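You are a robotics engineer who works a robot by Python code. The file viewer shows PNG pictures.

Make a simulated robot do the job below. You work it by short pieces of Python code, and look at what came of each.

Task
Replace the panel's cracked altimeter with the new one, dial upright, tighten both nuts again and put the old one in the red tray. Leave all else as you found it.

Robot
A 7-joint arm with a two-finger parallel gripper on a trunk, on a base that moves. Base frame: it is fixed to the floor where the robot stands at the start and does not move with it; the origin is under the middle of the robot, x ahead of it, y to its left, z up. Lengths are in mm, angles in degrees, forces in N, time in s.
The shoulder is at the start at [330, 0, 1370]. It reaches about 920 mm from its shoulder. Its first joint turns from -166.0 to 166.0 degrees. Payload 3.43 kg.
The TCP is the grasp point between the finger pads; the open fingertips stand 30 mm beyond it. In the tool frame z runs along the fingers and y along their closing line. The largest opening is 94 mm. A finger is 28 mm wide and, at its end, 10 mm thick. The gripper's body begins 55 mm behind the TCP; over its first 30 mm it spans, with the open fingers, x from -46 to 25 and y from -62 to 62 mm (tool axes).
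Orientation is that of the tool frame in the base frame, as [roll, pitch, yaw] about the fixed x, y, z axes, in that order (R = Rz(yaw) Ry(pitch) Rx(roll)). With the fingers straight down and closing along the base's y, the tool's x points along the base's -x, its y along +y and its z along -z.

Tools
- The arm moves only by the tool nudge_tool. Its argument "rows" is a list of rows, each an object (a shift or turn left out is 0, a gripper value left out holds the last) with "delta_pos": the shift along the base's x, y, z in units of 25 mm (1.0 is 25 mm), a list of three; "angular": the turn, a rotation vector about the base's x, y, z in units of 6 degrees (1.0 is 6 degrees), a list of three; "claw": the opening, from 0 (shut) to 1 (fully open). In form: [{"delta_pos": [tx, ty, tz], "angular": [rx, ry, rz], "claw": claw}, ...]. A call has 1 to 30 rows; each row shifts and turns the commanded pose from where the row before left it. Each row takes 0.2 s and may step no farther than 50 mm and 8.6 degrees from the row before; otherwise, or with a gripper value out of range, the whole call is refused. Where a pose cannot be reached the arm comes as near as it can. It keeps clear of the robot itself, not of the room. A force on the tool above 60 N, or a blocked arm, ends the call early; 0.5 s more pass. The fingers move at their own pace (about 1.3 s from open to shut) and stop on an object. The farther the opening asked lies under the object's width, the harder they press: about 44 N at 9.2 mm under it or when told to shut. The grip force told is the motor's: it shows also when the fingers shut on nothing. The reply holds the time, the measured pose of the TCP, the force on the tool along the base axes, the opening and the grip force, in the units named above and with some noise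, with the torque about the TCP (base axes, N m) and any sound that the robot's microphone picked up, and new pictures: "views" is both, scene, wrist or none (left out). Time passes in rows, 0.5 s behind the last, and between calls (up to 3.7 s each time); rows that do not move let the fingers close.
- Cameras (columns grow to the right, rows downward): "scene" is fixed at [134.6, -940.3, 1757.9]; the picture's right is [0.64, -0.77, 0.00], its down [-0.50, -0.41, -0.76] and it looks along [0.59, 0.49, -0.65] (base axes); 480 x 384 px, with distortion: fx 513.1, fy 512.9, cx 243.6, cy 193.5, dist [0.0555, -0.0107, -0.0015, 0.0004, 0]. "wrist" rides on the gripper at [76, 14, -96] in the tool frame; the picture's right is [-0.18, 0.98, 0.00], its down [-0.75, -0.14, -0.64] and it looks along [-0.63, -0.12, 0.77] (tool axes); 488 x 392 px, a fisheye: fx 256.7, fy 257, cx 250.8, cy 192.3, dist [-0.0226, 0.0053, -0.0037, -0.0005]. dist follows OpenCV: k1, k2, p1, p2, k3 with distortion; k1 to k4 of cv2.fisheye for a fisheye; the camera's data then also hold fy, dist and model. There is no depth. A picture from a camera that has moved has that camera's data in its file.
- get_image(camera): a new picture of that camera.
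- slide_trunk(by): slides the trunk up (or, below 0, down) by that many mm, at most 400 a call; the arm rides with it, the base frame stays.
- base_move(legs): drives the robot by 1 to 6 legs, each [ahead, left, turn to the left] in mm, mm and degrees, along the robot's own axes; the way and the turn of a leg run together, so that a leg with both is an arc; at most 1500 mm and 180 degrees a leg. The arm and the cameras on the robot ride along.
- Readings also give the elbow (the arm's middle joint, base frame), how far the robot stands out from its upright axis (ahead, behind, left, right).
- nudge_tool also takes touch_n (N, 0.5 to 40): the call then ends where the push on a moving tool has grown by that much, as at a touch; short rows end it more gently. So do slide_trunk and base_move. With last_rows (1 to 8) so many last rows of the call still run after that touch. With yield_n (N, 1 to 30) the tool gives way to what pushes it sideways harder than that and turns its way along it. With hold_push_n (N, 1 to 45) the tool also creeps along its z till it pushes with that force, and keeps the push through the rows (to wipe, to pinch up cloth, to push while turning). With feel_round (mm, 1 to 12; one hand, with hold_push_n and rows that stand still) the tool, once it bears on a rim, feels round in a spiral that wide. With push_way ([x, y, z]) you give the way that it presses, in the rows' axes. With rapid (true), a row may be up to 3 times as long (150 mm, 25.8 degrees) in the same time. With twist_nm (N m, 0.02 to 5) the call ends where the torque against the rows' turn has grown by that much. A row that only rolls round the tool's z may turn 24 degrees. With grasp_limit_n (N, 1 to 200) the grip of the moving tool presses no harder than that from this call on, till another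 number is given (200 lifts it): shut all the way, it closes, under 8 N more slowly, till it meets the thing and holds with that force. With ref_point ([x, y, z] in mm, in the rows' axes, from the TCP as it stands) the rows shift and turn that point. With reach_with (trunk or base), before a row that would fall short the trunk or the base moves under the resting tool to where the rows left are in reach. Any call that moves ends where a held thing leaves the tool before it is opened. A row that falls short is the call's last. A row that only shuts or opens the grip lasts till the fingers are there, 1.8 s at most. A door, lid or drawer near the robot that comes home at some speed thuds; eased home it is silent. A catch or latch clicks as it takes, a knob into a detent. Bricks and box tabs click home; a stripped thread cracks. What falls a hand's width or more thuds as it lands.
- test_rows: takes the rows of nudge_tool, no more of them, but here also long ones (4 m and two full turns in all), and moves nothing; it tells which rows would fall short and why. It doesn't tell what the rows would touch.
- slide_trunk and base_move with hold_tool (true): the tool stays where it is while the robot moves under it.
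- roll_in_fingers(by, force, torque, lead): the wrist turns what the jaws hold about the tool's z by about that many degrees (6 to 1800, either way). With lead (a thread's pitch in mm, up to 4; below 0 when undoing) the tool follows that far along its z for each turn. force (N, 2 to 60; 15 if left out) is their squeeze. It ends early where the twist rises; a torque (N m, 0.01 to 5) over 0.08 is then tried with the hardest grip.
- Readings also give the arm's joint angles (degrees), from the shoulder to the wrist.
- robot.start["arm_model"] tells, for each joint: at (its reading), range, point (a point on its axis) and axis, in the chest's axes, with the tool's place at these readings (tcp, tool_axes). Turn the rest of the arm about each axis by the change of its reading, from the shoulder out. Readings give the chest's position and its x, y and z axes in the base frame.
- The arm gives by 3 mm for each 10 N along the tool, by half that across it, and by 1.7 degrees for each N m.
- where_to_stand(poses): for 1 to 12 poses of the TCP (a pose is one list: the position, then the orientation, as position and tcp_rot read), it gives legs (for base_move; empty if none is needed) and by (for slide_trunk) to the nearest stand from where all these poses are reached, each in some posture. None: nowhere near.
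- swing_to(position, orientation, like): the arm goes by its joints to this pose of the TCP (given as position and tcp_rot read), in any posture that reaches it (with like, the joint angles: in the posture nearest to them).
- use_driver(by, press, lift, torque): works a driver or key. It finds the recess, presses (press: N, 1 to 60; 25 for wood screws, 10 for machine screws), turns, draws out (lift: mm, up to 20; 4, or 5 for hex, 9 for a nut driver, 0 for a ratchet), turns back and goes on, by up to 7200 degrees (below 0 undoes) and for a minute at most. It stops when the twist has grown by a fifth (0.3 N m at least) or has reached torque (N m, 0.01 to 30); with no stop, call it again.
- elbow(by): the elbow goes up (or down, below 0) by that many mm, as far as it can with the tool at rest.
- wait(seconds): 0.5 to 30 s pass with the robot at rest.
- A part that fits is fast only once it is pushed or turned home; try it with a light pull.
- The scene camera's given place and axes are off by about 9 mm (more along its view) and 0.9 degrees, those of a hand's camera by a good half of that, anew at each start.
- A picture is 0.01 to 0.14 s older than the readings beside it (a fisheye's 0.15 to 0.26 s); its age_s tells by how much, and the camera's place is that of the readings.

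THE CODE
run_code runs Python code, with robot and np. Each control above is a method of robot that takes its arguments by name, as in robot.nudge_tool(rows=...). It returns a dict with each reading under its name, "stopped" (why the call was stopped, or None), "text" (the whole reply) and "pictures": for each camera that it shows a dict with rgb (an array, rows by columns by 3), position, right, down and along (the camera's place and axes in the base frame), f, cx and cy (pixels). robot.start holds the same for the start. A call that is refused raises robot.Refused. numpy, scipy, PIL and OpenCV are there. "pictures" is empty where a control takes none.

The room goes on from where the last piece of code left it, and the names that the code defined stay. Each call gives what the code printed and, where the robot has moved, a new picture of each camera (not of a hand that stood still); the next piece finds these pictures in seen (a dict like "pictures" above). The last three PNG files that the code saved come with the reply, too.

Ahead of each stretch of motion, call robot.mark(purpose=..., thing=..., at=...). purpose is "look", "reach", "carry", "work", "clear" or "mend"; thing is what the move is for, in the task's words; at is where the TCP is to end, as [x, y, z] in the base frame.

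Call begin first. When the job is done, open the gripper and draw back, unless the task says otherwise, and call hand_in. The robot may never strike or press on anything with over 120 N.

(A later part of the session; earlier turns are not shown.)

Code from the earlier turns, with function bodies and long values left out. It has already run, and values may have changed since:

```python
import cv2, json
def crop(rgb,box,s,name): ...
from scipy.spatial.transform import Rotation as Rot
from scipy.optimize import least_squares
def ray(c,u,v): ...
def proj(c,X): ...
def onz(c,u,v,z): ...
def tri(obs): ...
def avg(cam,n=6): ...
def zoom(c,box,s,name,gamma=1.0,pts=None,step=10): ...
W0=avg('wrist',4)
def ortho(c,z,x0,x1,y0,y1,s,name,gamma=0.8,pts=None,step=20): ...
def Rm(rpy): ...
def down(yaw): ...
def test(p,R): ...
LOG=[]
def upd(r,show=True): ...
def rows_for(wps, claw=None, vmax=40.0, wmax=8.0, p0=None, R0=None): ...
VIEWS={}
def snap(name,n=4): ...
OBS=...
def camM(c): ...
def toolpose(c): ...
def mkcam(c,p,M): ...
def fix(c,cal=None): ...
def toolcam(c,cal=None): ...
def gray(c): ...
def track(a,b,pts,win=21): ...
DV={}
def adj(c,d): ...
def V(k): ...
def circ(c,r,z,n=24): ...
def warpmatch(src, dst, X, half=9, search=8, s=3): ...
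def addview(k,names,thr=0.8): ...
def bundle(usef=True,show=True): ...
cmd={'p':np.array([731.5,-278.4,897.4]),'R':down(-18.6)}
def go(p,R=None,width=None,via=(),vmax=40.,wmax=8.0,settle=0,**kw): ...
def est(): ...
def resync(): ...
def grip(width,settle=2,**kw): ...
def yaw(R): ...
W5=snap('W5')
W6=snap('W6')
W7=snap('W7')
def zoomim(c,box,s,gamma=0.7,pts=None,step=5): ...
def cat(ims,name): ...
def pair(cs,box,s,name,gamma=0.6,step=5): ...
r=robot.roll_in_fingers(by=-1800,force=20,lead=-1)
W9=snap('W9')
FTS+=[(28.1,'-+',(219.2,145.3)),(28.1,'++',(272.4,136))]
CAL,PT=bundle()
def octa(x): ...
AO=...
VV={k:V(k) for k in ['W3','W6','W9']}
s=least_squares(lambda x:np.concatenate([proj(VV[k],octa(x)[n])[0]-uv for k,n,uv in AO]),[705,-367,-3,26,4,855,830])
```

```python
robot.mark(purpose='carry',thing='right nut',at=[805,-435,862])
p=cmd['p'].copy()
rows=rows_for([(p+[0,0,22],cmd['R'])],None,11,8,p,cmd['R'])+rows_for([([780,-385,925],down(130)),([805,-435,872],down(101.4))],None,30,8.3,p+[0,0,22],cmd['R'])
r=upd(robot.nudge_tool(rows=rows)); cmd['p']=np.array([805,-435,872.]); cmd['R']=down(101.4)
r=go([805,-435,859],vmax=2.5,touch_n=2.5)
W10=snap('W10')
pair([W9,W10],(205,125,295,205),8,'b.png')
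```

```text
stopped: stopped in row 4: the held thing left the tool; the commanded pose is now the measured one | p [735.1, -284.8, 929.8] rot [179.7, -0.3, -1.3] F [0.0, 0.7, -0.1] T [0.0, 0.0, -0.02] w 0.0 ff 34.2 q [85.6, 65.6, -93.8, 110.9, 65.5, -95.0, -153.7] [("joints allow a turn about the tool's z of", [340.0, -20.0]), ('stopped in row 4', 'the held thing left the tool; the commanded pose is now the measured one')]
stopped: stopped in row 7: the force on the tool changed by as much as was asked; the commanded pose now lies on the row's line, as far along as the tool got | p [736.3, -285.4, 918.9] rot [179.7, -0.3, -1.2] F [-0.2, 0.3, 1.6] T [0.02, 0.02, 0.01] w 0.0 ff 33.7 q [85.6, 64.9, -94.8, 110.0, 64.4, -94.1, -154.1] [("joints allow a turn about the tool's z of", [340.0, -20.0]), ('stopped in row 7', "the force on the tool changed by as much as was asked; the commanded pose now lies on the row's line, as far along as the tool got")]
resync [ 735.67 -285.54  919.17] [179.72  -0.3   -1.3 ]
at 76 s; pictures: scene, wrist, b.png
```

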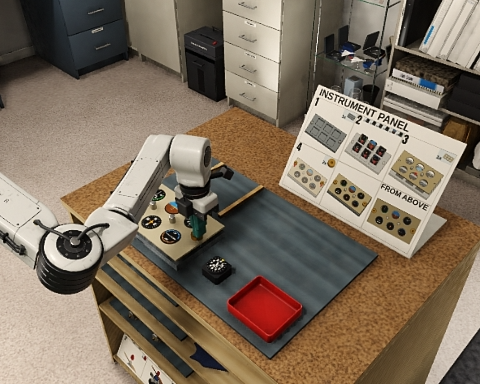

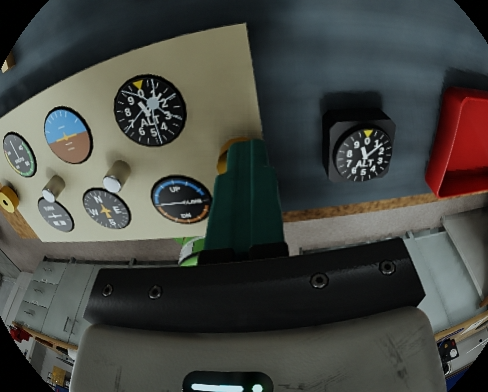

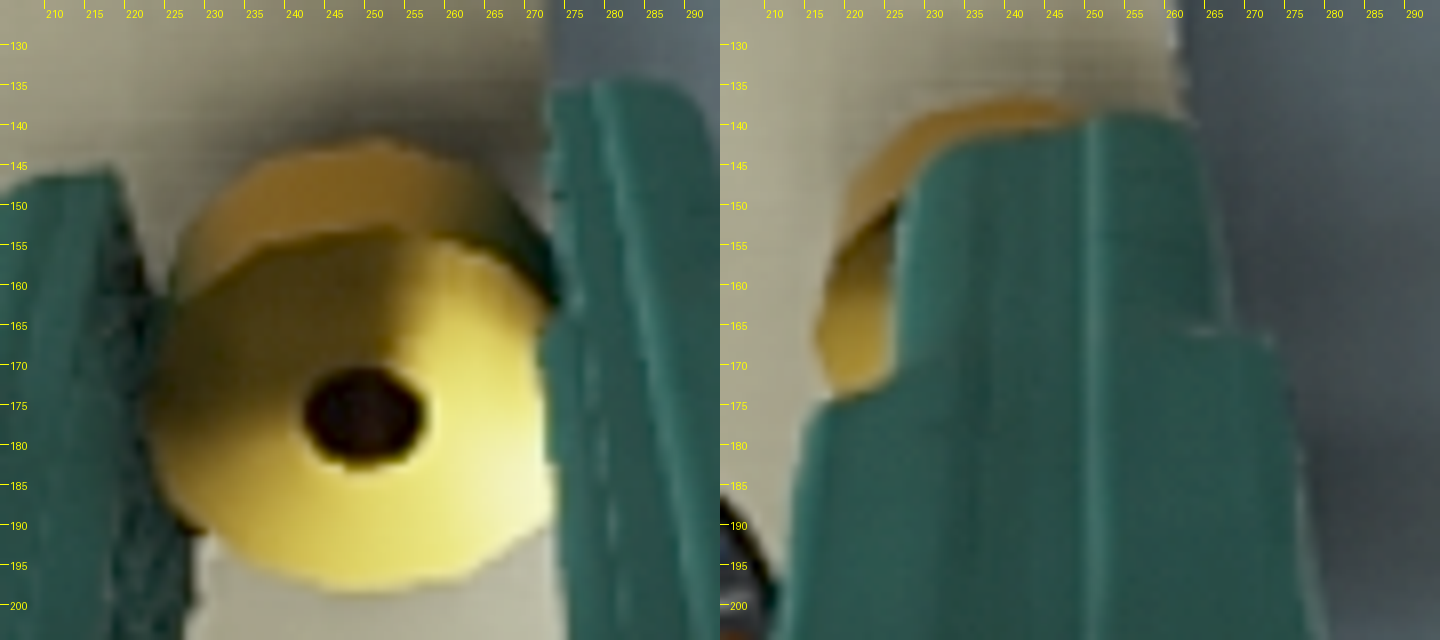

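```python
def locate(k,names=None,thr=0.8,show=True):
    # refine the pose of view k against known features
    DV.pop(k,None); P=[];U=[]
    for n in (names or ['cNR','cFR','cFL','compass','turn','horizon','newalt','newyel','railRn','railLn']):
        uv=proj(V(k),PT[n])[0]
        if not(8<uv[0]<480 and 8<uv[1]<250): continue
        srcs=[s for s in OBS[n] if s[0]=='W' and s!=k]
        s=min(srcs,key=lambda s:np.linalg.norm(VIEWS[s]['position']-VIEWS[k]['position']))
        X=onz(V(s),*OBS[n][s],PT[n][2]); uv,sc=warpmatch(V(s),V(k),X,half=6 if n[:4] in('post','newy','oldy') else 9)
        if sc>thr: P.append(PT[n]);U.append(uv)
    if len(P)==0: print('no features'); return V(k)
    c=fix(VIEWS[k])
    s=least_squares(lambda d:np.concatenate([((proj(adj(c,d),P)-U)/0.3).ravel(),d[:3]/1.5,d[3:]/0.1]),np.zeros(6),loss='soft_l1',f_scale=2)
    DV[k]=s.x
    if show: print(k,len(P),'pts',s.x,'res',np.abs(s.fun[:-6]).max()*.3,'tcp',tcpof(k))
    return V(k)
def tcpof(k):
    c=V(k); t=toolcam(W0); R=camM(c)@camM(t).T; return c['position']-R@t['position']
def onaxis(c,uv,xy):
    s=least_squares(lambda z:proj(c,[xy[0],xy[1],z[0]])[0]-uv,[880.]); return round(s.x[0],2),s.fun
for k,uv in [('W5',(250.3,175.7)),('W7',(250.3,175.7)),('W8',(250,171.2)),('W9',(250,176.6))]:
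    print(k,onaxis(locate(k),uv,PT['nutR']))
c=locate('W10')
cat([zoomim(c,(205,125,295,205),8,pts=np.vstack([proj(c,circ(PT['nutR'],14.8,z-d)) for d in (0,9.7)])) for z in (889.3,892)],'a.png')
print(LOG[-2]['text'])
```

```text
W5 6 pts [ 0.2  -0.91  0.77 -0.03  0.13 -0.05] res 1.2502660734608926 tcp [ 730.18 -278.93  899.9 ]
W5 (np.float64(883.32), array([-0.23, -0.  ]))
W7 5 pts [-0.98  1.06  0.78  0.01  0.06  0.02] res 0.31640693907141326 tcp [ 731.23 -279.81  900.56]
W7 (np.float64(883.54), array([-0.23, -0.  ]))
W8 7 pts [ 0.29  0.59 -0.12 -0.03  0.05  0.  ] res 0.17623082336652374 tcp [ 730.56 -279.8   906.54]
W8 (np.float64(886.18), array([-0.32, -0.01]))
W9 6 pts [-0.93  0.86 -0.04 -0.03  0.01 -0.  ] res 0.18658367977329252 tcp [ 730.78 -279.    908.2 ]
W9 (np.float64(892.91), array([0.73, 0.  ]))
W10 6 pts [-0.94 -0.05 -0.26 -0.   -0.   -0.01] res 0.15891426086452043 tcp [ 734.11 -285.72  919.19]
clock: 73.7
position: [735.1, -284.8, 929.8]
tcp_rot: [179.7, -0.3, -1.3]
ft_force: [0.0, 0.7, -0.1]
ft_torque: [0.0, 0.0, -0.02]
gripper_width: 0.0
finger_force: 34.2
joint angles: [85.6, 65.6, -93.8, 110.9, 65.5, -95.0, -153.7]
elbow: [392.7, -331.9, 1121.2]
joints allow a turn about the tool's z of: [340.0, -20.0]
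trunk travel left (down, up): [-471.0, 139.0]
robot x, y, heading: [3.9, -0.0, -0.1]
stands out: [838.0, 450.0, 290.0, 414.0]
chest position: [331.1, -0.4, 1276.1]
chest axes: [[1.0, 0.0, -0.0002], [0.0, 1.0, 0.0001], [0.0002, -0.0001, 1.0]]
stopped in row 4: the held thing left the tool; the commanded pose is now the measured one
at 76 s; pictures: a.png
```

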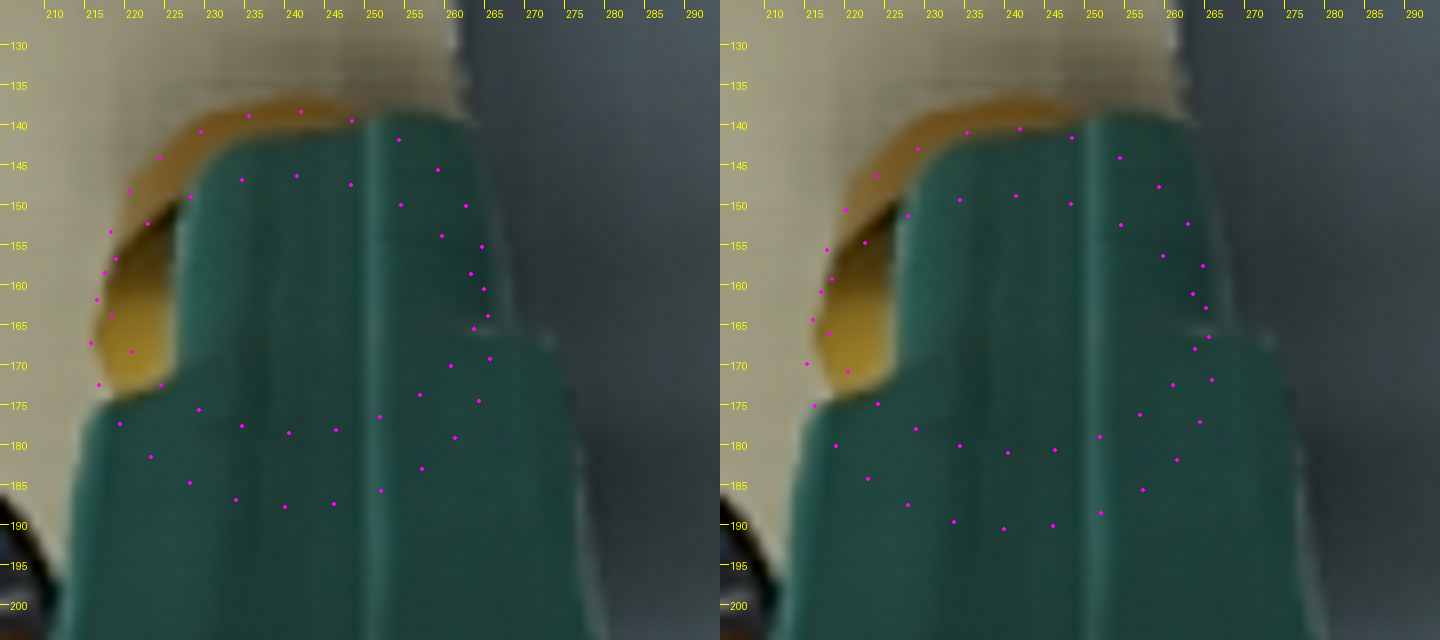

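```python
class Halt(Exception): pass
def must(r):
    if r['stopped'] is not None: raise Halt(r['stopped'])
    return r
robot.mark(purpose='mend',thing='right nut',at=[730.6,-279.3,903])
must(go([731,-279.3,923],down(151.6),width=42,wmax=6))
must(go([731,-279.3,903],down(121.6),vmax=8,settle=2))
W11=snap('W11'); c=locate('W11')
cat([zoomim(c,(205,125,295,205),10,pts=np.vstack([proj(c,circ(PT['nutR'],r_,888.5)) for r_ in (14.8,4.2)]))],'a.png')
```

```text
stopped: None | p [731.0, -278.7, 924.4] rot [-179.9, 0.3, -28.5] F [0.2, 0.0, 0.6] T [-0.05, -0.01, 0.0] w 42.3 ff 0.2 q [85.8, 60.8, -91.3, 111.3, 62.4, -99.1, -127.9] [("joints allow a turn about the tool's z of", [310.0, -50.0])]
stopped: None | p [728.5, -278.2, 903.5] rot [-179.9, -0.1, -58.5] F [0.3, 0.5, 0.7] T [0.02, 0.01, -0.01] w 42.3 ff 0.0 q [86.0, 56.4, -90.7, 109.7, 57.7, -100.0, -100.6] [('mean force', [-0.35, 0.14, -0.13]), ("joints allow a turn about the tool's z of", [280.0, -80.0])]
W11 5 pts [0.45 0.15 0.71 0.01 0.03 0.04] res 0.2503780298590641 tcp [ 728.85 -279.62  903.27]
at 79 s; pictures: scene, wrist, a.png
```

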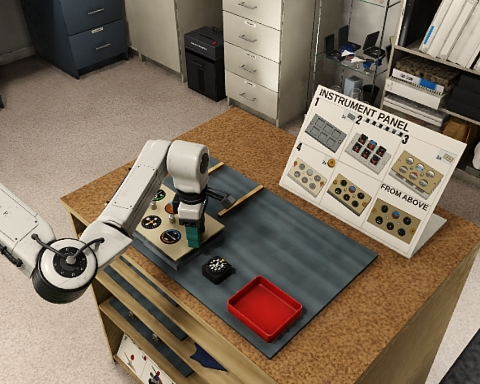

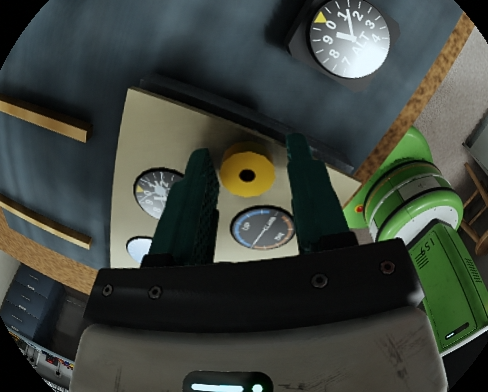

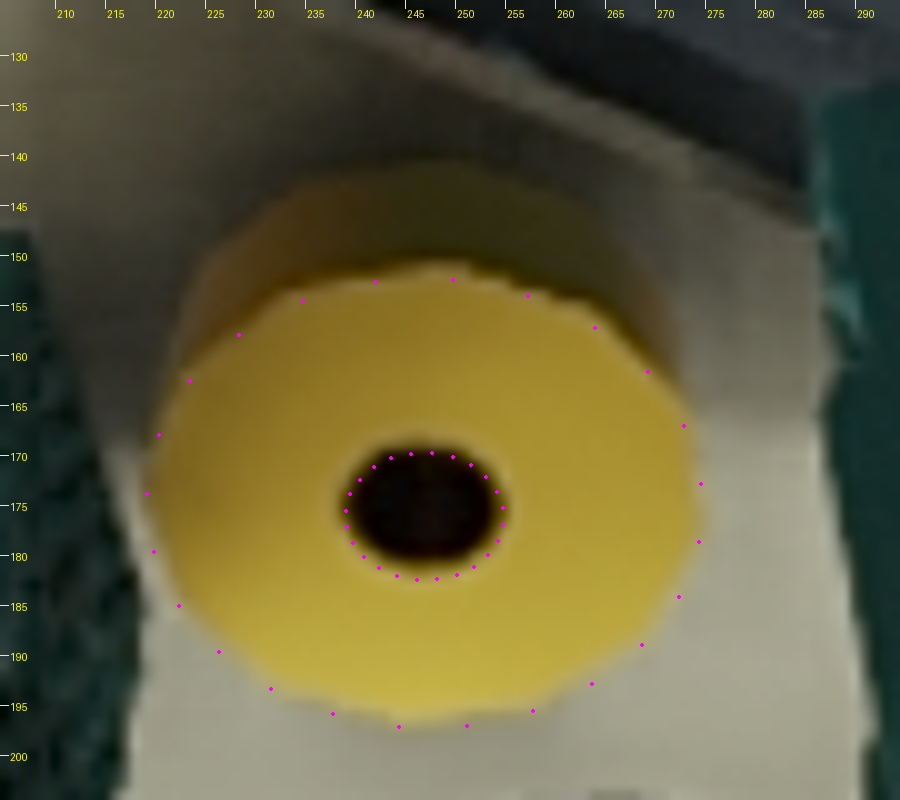

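```python
must(go(cmd['p']+[1.8,0.7,0]))
must(grip(0,grasp_limit_n=40))
r=go(cmd['p']+[0,0,7],down(151.6),vmax=1.5,wmax=6,touch_n=6,settle=2)
W12=snap('W12'); c=locate('W12')
pair([W11,W12],(205,125,295,205),8,'b.png')
```

```text
stopped: None | p [731.6, -278.0, 902.9] rot [-179.9, -0.1, -58.4] F [-0.3, -0.1, 0.3] T [0.0, -0.02, 0.01] w 42.3 ff 0.0 q [85.7, 56.4, -90.7, 109.5, 57.7, -100.0, -100.5] [("joints allow a turn about the tool's z of", [280.0, -80.0])]
stopped: None | p [730.2, -277.6, 902.8] rot [-180.0, 0.0, -58.5] F [-2.5, -0.4, 0.5] T [0.01, 0.03, 0.0] w 28.2 ff 44.1 q [85.7, 56.4, -90.7, 109.4, 57.8, -100.1, -100.5] [('mean force', [-1.61, -0.43, -0.08]), ("joints allow a turn about the tool's z of", [280.0, -80.0])]
stopped: None | p [730.9, -278.2, 909.7] rot [180.0, 0.0, -28.2] F [-3.4, -2.0, -1.8] T [0.0, 0.1, -0.02] w 28.4 ff 44.4 q [85.9, 61.3, -93.8, 110.3, 61.8, -96.4, -128.1] [('mean force', [-3.68, -1.46, -1.51]), ("joints allow a turn about the tool's z of", [310.0, -50.0])]
W12 6 pts [ 0.43  0.64 -1.36 -0.31  0.13 -0.39] res 0.4926088300140634 tcp [ 730.4  -278.78  909.07]
at 83 s; pictures: scene, wrist, b.png
```

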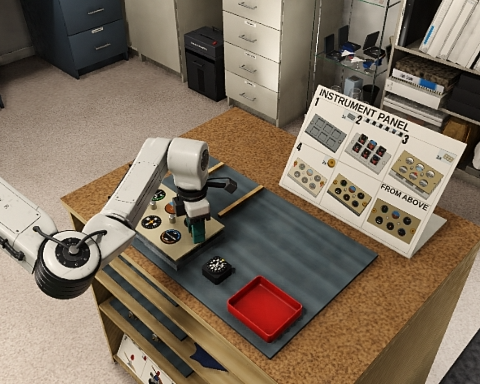

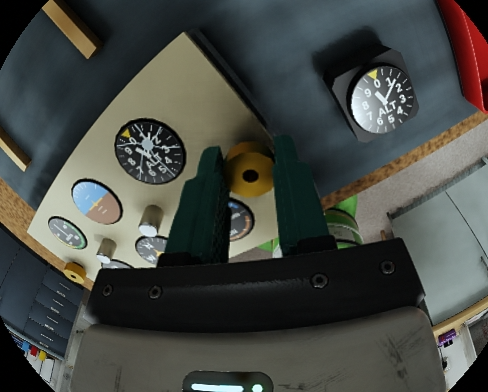

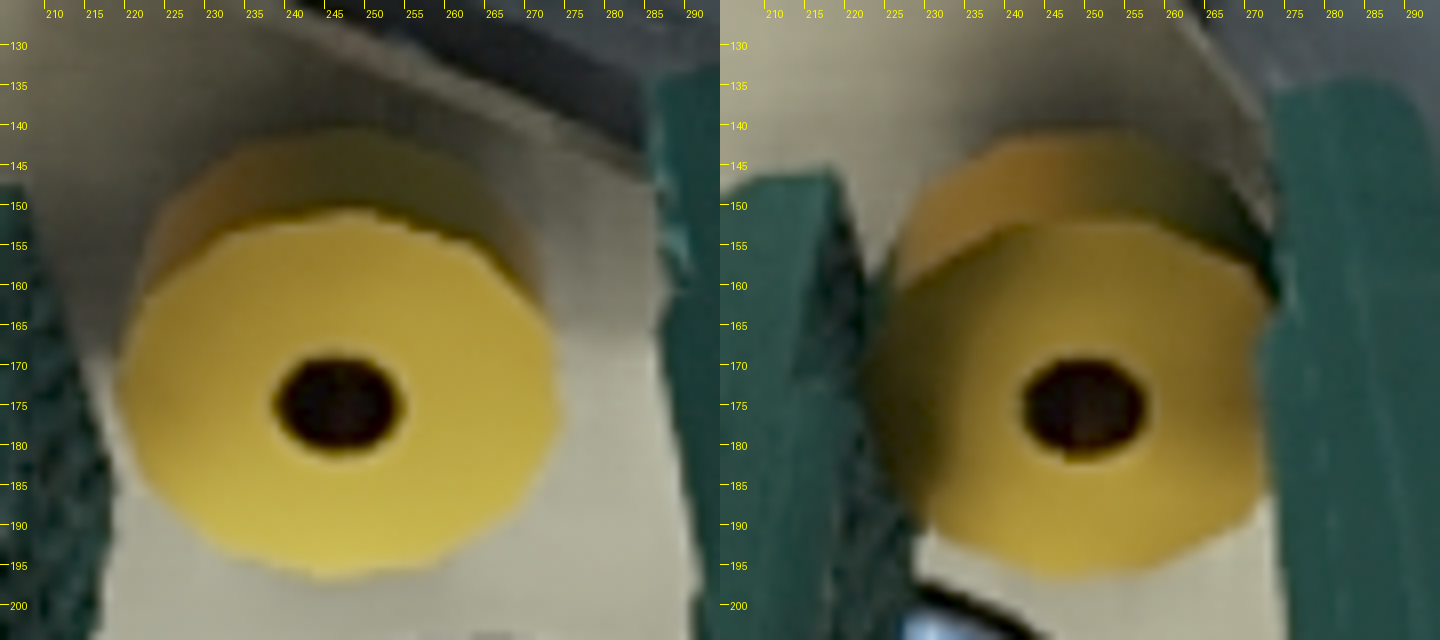

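```python
p=cmd['p']+[-0.6,-0.25,0.5]
r=go(p+[0,0,10],via=[(p,None)],vmax=1.5,touch_n=8)
W13=snap('W13'); c=locate('W13')
pair([W12,W13],(205,125,295,205),8,'b.png')
```

```text
stopped: None | p [730.9, -278.1, 920.1] rot [-179.8, -0.1, -28.3] F [0.1, -0.6, -1.0] T [0.0, 0.0, 0.0] w 28.4 ff 44.2 q [85.8, 62.0, -92.6, 111.2, 62.8, -97.3, -127.5] [("joints allow a turn about the tool's z of", [310.0, -50.0])]
W13 7 pts [-0.73  1.   -0.63 -0.02  0.04 -0.02] res 0.5379462102637831 tcp [ 730.9  -278.9   919.82]
at 85 s; pictures: scene, wrist, b.png
```

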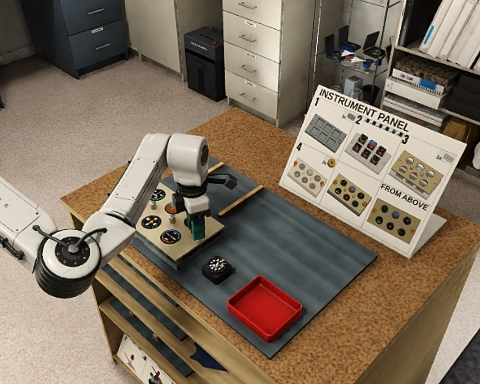

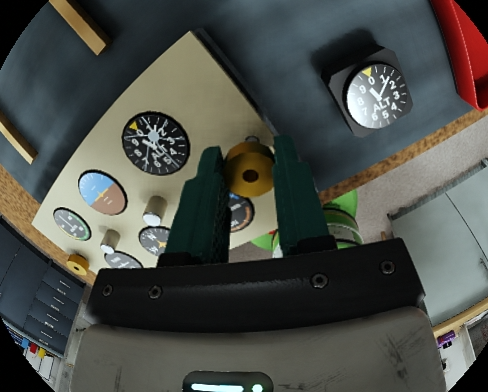

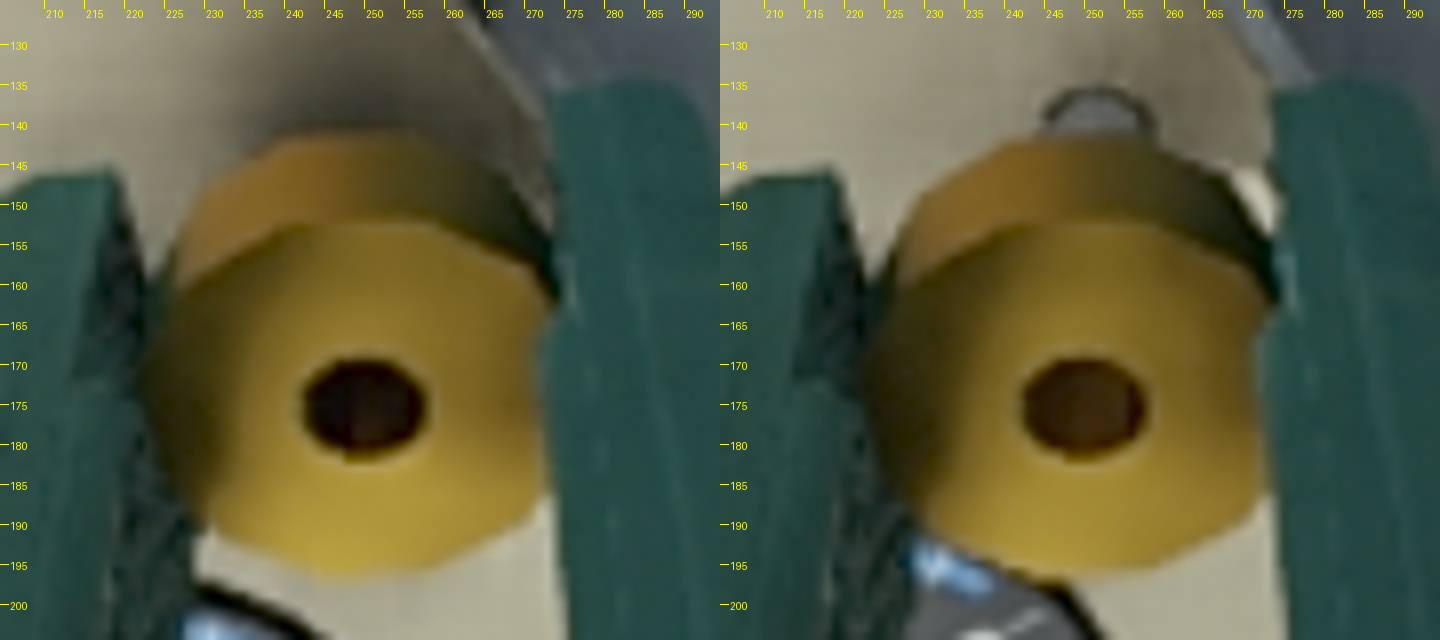

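```python
robot.mark(purpose='carry',thing='right nut',at=[805,-435,862])
must(go([805,-435,871],down(91.6),via=[([745,-310,928],down(140)),([790,-405,905],down(103))],vmax=28))
r=go([805,-435,858],vmax=2,touch_n=2.5)
W14=snap('W14')
pair([W13,W14],(205,125,295,205),8,'b.png')
```

```text
stopped: None | p [804.0, -436.0, 873.6] rot [-179.8, 0.0, -88.7] F [-0.3, -0.2, -1.6] T [0.01, 0.01, 0.02] w 28.4 ff 44.5 q [67.4, 63.3, -78.8, 61.6, 61.5, -86.3, -98.9] [("joints allow a turn about the tool's z of", [290.0, -70.0])]
stopped: None | p [804.9, -434.0, 859.8] rot [-179.8, 0.0, -88.7] F [-0.5, 0.8, -0.2] T [0.01, -0.02, -0.02] w 28.4 ff 43.9 q [66.7, 62.5, -79.0, 59.8, 61.0, -84.9, -99.7] [("joints allow a turn about the tool's z of", [290.0, -70.0])]
at 89 s; pictures: scene, wrist, b.png
```

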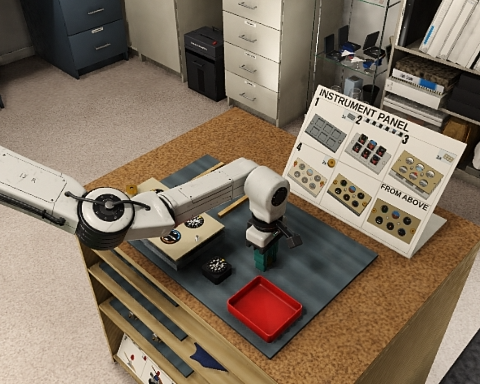

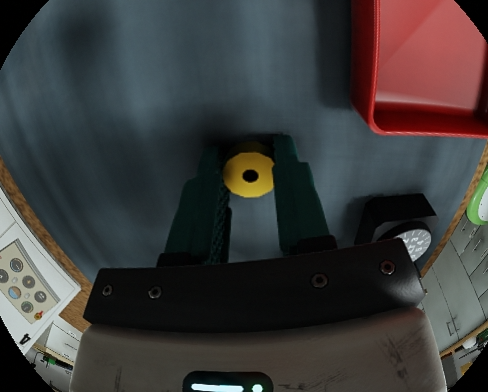

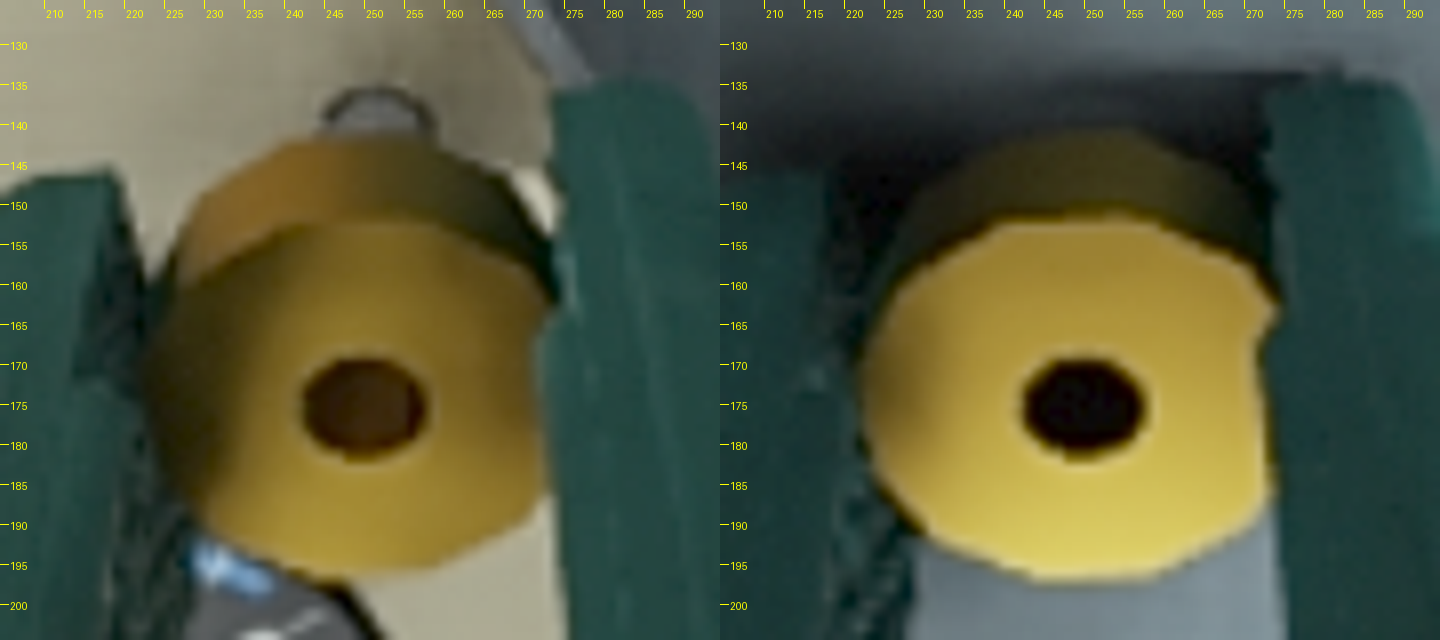

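```python
r=go(cmd['p']+[0,0,-4],vmax=1,touch_n=2)
W14=snap('W14'); print(toolpose(W14)[0])
pair([W13,W14],(205,125,295,205),8,'b.png')
```

```text
stopped: stopped in row 3: the force on the tool changed by as much as was asked; the commanded pose now lies on the row's line, as far along as the tool got | p [805.0, -433.9, 860.0] rot [-179.8, 0.0, -88.7] F [-0.8, -0.6, -1.2] T [-0.03, 0.0, -0.02] w 28.4 ff 44.3 q [66.8, 62.5, -79.0, 59.9, 61.0, -84.9, -99.7] [("joints allow a turn about the tool's z of", [290.0, -70.0]), ('stopped in row 3', "the force on the tool changed by as much as was asked; the commanded pose now lies on the row's line, as far along as the tool got")]
resync [ 804.47 -434.81  859.89] [-179.79    0.05  -88.67]
[ 803.94 -435.72  859.79]
at 90 s; pictures: scene, wrist, b.png
```

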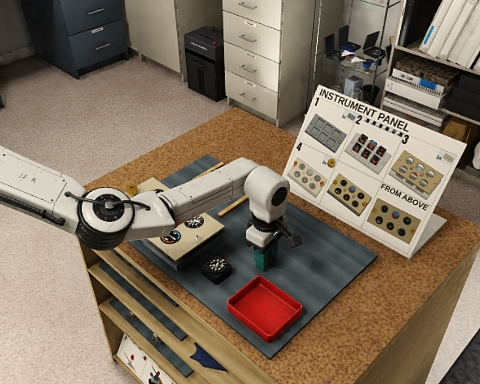

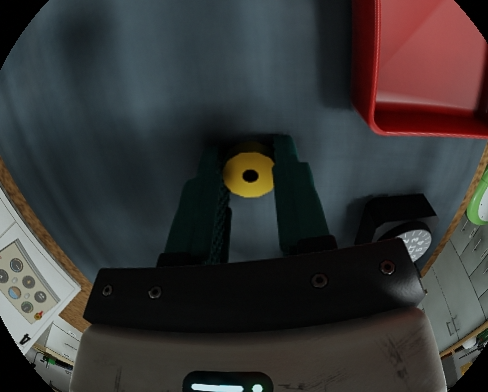

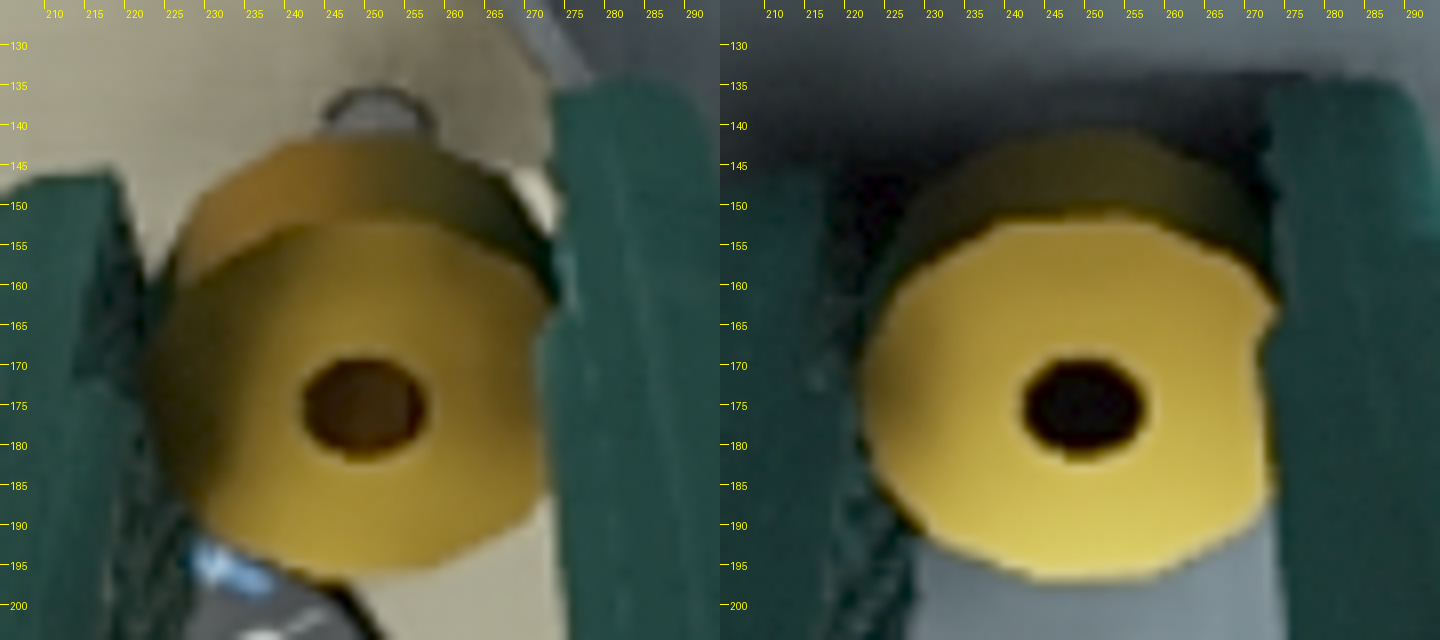

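```python
NUT1=cmd['p'].copy()
robot.mark(purpose='clear',thing='right nut',at=[804.5,-434.8,890])
must(grip(42,settle=0))
W15=snap('W15')
robot.mark(purpose='reach',thing='left nut',at=[747.5,-17.7,900])
must(go([747.5,-17.7,925],down(11.4),via=[(cmd['p']+[0,0,30],None),([790,-350,938],down(75)),([752,-60,938],down(17))],vmax=38,settle=2))
W16=snap('W16'); c=locate('W16')
pair([W14,W15],(205,125,295,205),8,'b.png')
ortho(c,883.5,720,775,-45,10,14,'a.png',step=5,pts=circ(PT['nutL'],15,0))
```

```text
stopped: None | p [805.0, -434.0, 860.3] rot [-179.8, 0.0, -88.7] F [0.3, -0.2, -0.3] T [0.0, 0.0, 0.0] w 42.4 ff 0.0 q [66.9, 62.4, -79.0, 60.1, 60.9, -85.0, -99.6] [('mean force', [0.2, -0.1, -0.13]), ("joints allow a turn about the tool's z of", [290.0, -70.0])]
stopped: None | p [747.8, -16.4, 923.1] rot [-180.0, 0.2, -168.6] F [0.1, -0.4, 0.0] T [0.01, 0.0, 0.0] w 42.6 ff 0.0 q [61.7, 64.1, -100.8, 125.9, 62.8, -96.8, 53.5] [('mean force', [0.15, 0.53, 0.27]), ("joints allow a turn about the tool's z of", [130.0, -240.0])]
W16 6 pts [ 0.91 -0.77  0.39 -0.    0.23  0.25] res 0.7648422118404313 tcp [746.18 -17.03 924.3 ]
at 94 s; pictures: scene, wrist, b.png, a.png
```

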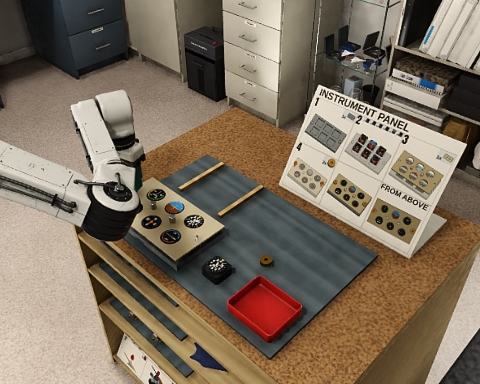

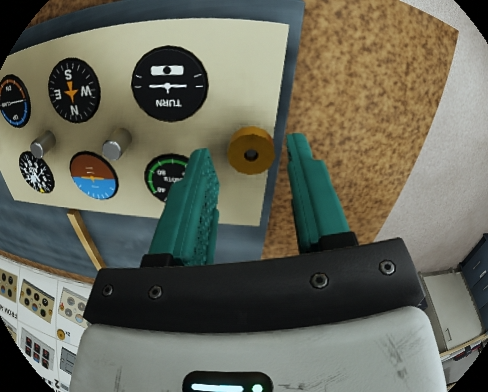

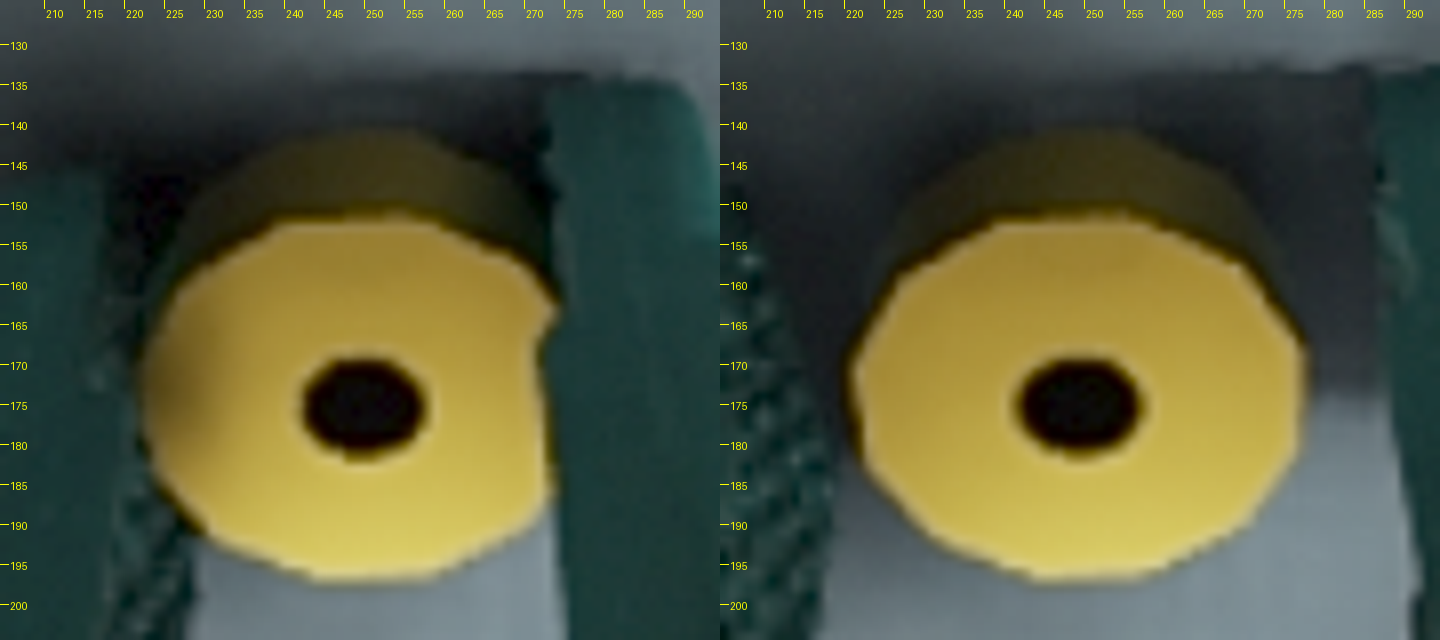

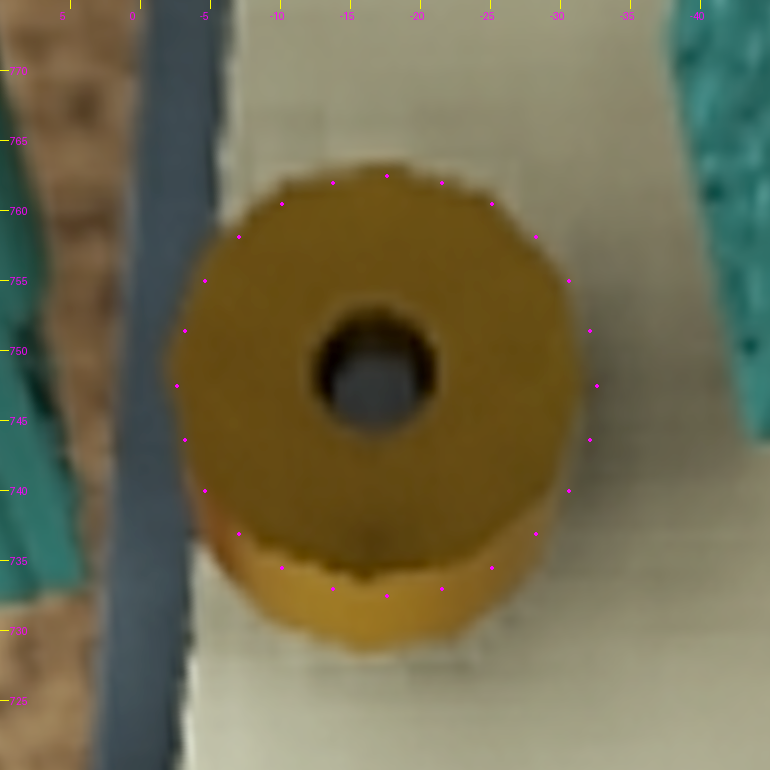

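```python
def hole(c,guess=(250,175),rad=13):
    # centre of the nut's bore: pixels that are not brass
    a=c['rgb'].astype(float); s=4
    u0,v0=int(guess[0])-rad,int(guess[1])-rad
    b=cv2.resize(a[v0:v0+2*rad+1,u0:u0+2*rad+1],None,fx=s,fy=s,interpolation=cv2.INTER_CUBIC)
    y=(b[...,0]+b[...,1])/2-b[...,2]
    ring=np.median(np.concatenate([y[0],y[-1],y[:,0],y[:,-1]]))
    m=(y<0.5*ring).astype(np.uint8); n,l,st,ce=cv2.connectedComponentsWithStats(m)
    i=1+np.argmax(st[1:,4]); return np.array([u0+(ce[i][0]+.5)/s-.5,v0+(ce[i][1]+.5)/s-.5]),st[i,4]/s/s
print([hole(c) for c in (W5,W7,W13,W15)])
must(go(cmd['p']+[1.8,0.1,-24.6],vmax=9,settle=2))
W17=snap('W17'); c=locate('W17'); h=hole(W17)[0]; print(h,onz(c,*h,883.5))
pair([W5,W17],(205,125,295,205),8,'b.png')
```

```text
[(array([250.32, 175.86]), np.float64(155.5)), (array([250.22, 175.3 ]), np.float64(148.125)), (array([249.96, 175.31]), np.float64(144.5)), (array([249.4 , 175.12]), np.float64(152.9375))]
stopped: None | p [748.6, -17.6, 898.5] rot [179.9, 0.2, -168.5] F [1.6, -0.1, -0.6] T [0.0, 0.03, 0.0] w 42.6 ff 0.0 q [62.0, 62.3, -103.4, 123.6, 59.8, -94.8, 52.0] [('mean force', [-0.13, 0.11, 0.2]), ("joints allow a turn about the tool's z of", [130.0, -240.0])]
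W17 4 pts [-0.94  1.47  0.63  0.02  0.05  0.  ] res 0.37448890817498187 tcp [747.35 -16.61 900.33]
[250.19 175.94] [748.31 -16.55 883.5 ]
at 96 s; pictures: scene, wrist, b.png
```

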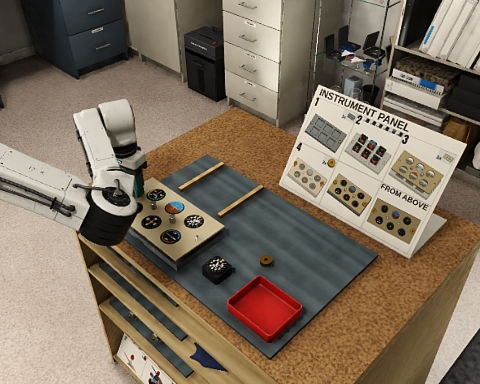

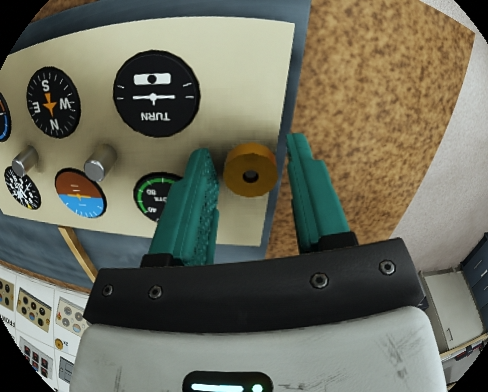

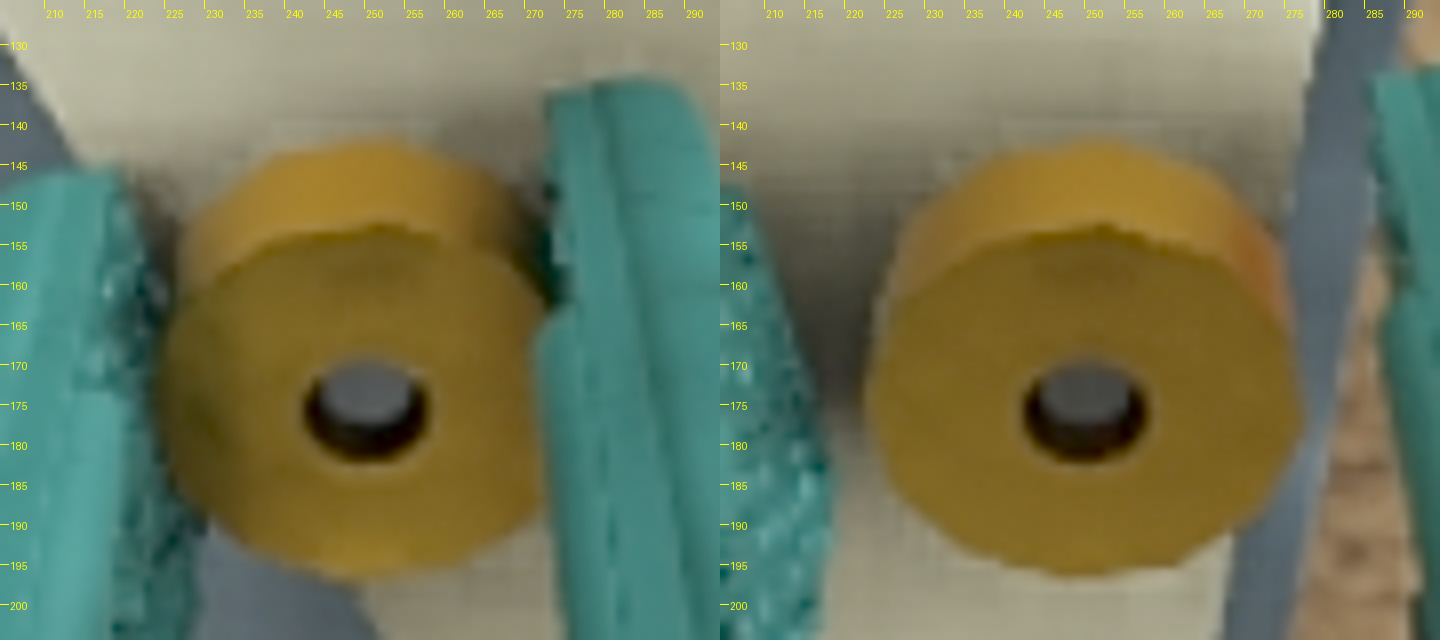

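```python
robot.mark(purpose='work',thing='left nut',at=[748.3,-16.6,908])
must(go(cmd['p']+[0.5,0,0],width=0,settle=4,grasp_limit_n=40))
NLcmd=cmd['p'].copy()
r=robot.roll_in_fingers(by=-1800,force=35,lead=-1); upd(r,False); print(r['text'])
resync()
W18=snap('W18'); c=locate('W18')
pair([W17,W18],(205,125,295,205),8,'b.png')
```

```text
stopped: None | p [749.0, -18.1, 898.5] rot [-180.0, 0.2, -168.5] F [0.0, -2.3, 0.4] T [-0.04, -0.03, -0.01] w 28.0 ff 44.0 q [61.8, 62.3, -103.3, 123.4, 59.9, -94.9, 52.0] [('mean force', [-0.45, -1.7, 0.7]), ("joints allow a turn about the tool's z of", [130.0, -240.0])]
clock: 151.8
position: [749.2, -16.4, 909.0]
tcp_rot: [179.6, 0.5, 51.8]
ft_force: [0.0, -1.6, 0.0]
ft_torque: [-0.01, -0.01, -0.01]
gripper_width: 28.4
finger_force: 31.7
joint angles: [58.1, 77.6, -110.8, 124.9, 67.5, -81.2, -160.9]
elbow: [549.5, -286.4, 1183.8]
trunk travel left (down, up): [-470.0, 140.0]
robot x, y, heading: [3.9, -0.0, -0.1]
stands out: [834.0, 450.0, 290.0, 354.0]
chest position: [331.2, -0.3, 1275.5]
chest axes: [[1.0, 0.0, -0.0002], [0.0, 1.0, 0.0], [0.0002, 0.0, 1.0]]
fingers rolled: -1480.0
strokes: 9
stopped: it has come off its thread and is still held
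resync [749.33 -16.65 909.77] [179.64   0.48  51.81]
W18 4 pts [-1.55  0.25 -0.71  0.01  0.07  0.04] res 0.4233389553618849 tcp [747.83 -16.67 909.87]
at 152 s; pictures: scene, wrist, b.png
```

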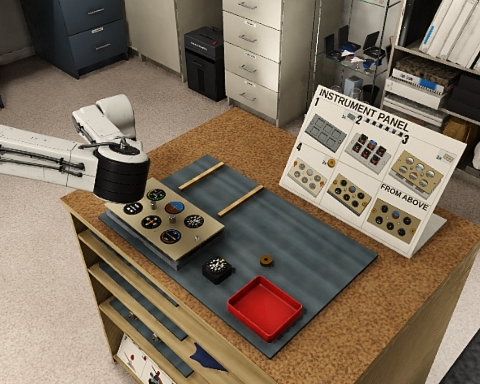

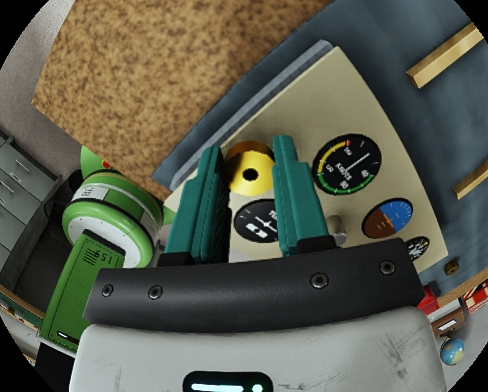

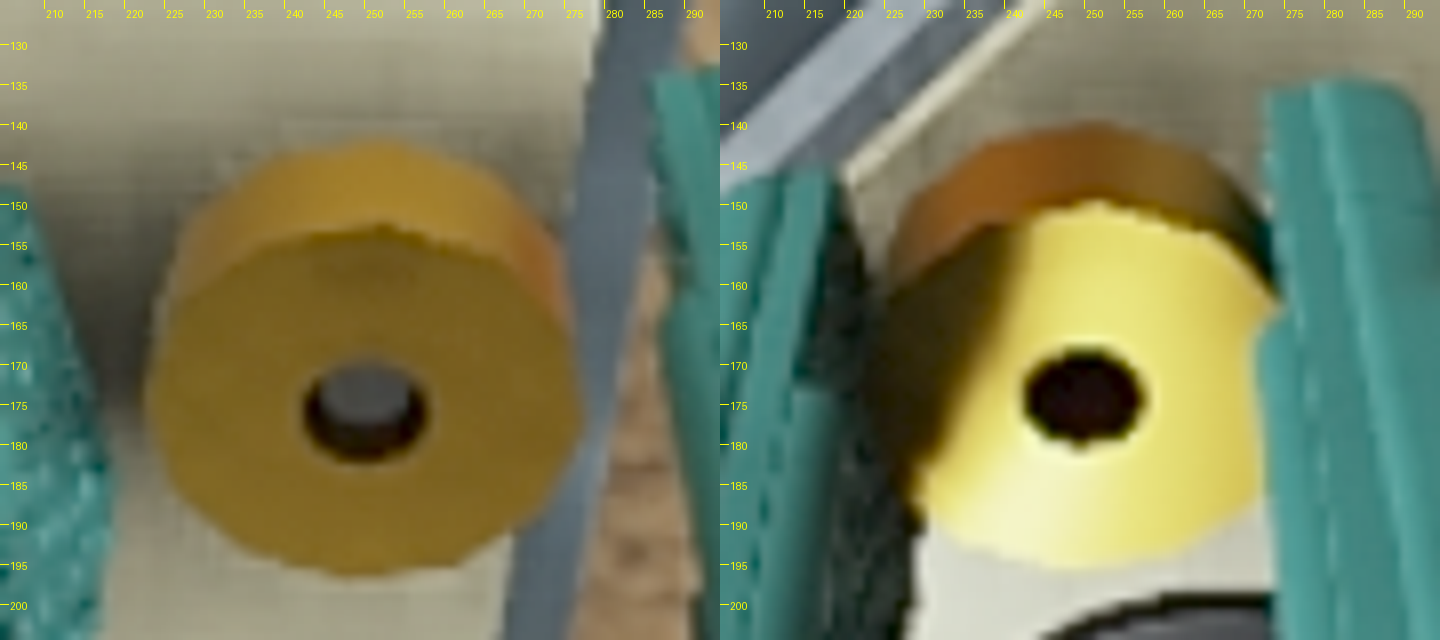

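```python
robot.mark(purpose='carry',thing='left nut',at=[808,-375,860])
p=cmd['p']+[0,-0.2,0.5]
r=go(p+[0,0,11],via=[(p,None)],width=0,vmax=1.5,touch_n=8)
W19=snap('W19'); c=locate('W19')
pair([W18,W19],(205,125,295,205),8,'b.png')
```

```text
stopped: None | p [749.7, -17.6, 920.3] rot [179.6, 0.5, 51.8] F [-0.2, -0.3, -0.5] T [-0.03, 0.0, 0.03] w 28.1 ff 43.5 q [58.3, 78.4, -109.6, 125.7, 68.9, -81.9, -160.8] [("joints allow a turn about the tool's z of", [350.0, -10.0])]
W19 5 pts [-1.74  1.   -1.46  0.    0.06  0.05] res 0.4088903179593047 tcp [748.15 -17.32 920.07]
at 154 s; pictures: scene, wrist, b.png
```

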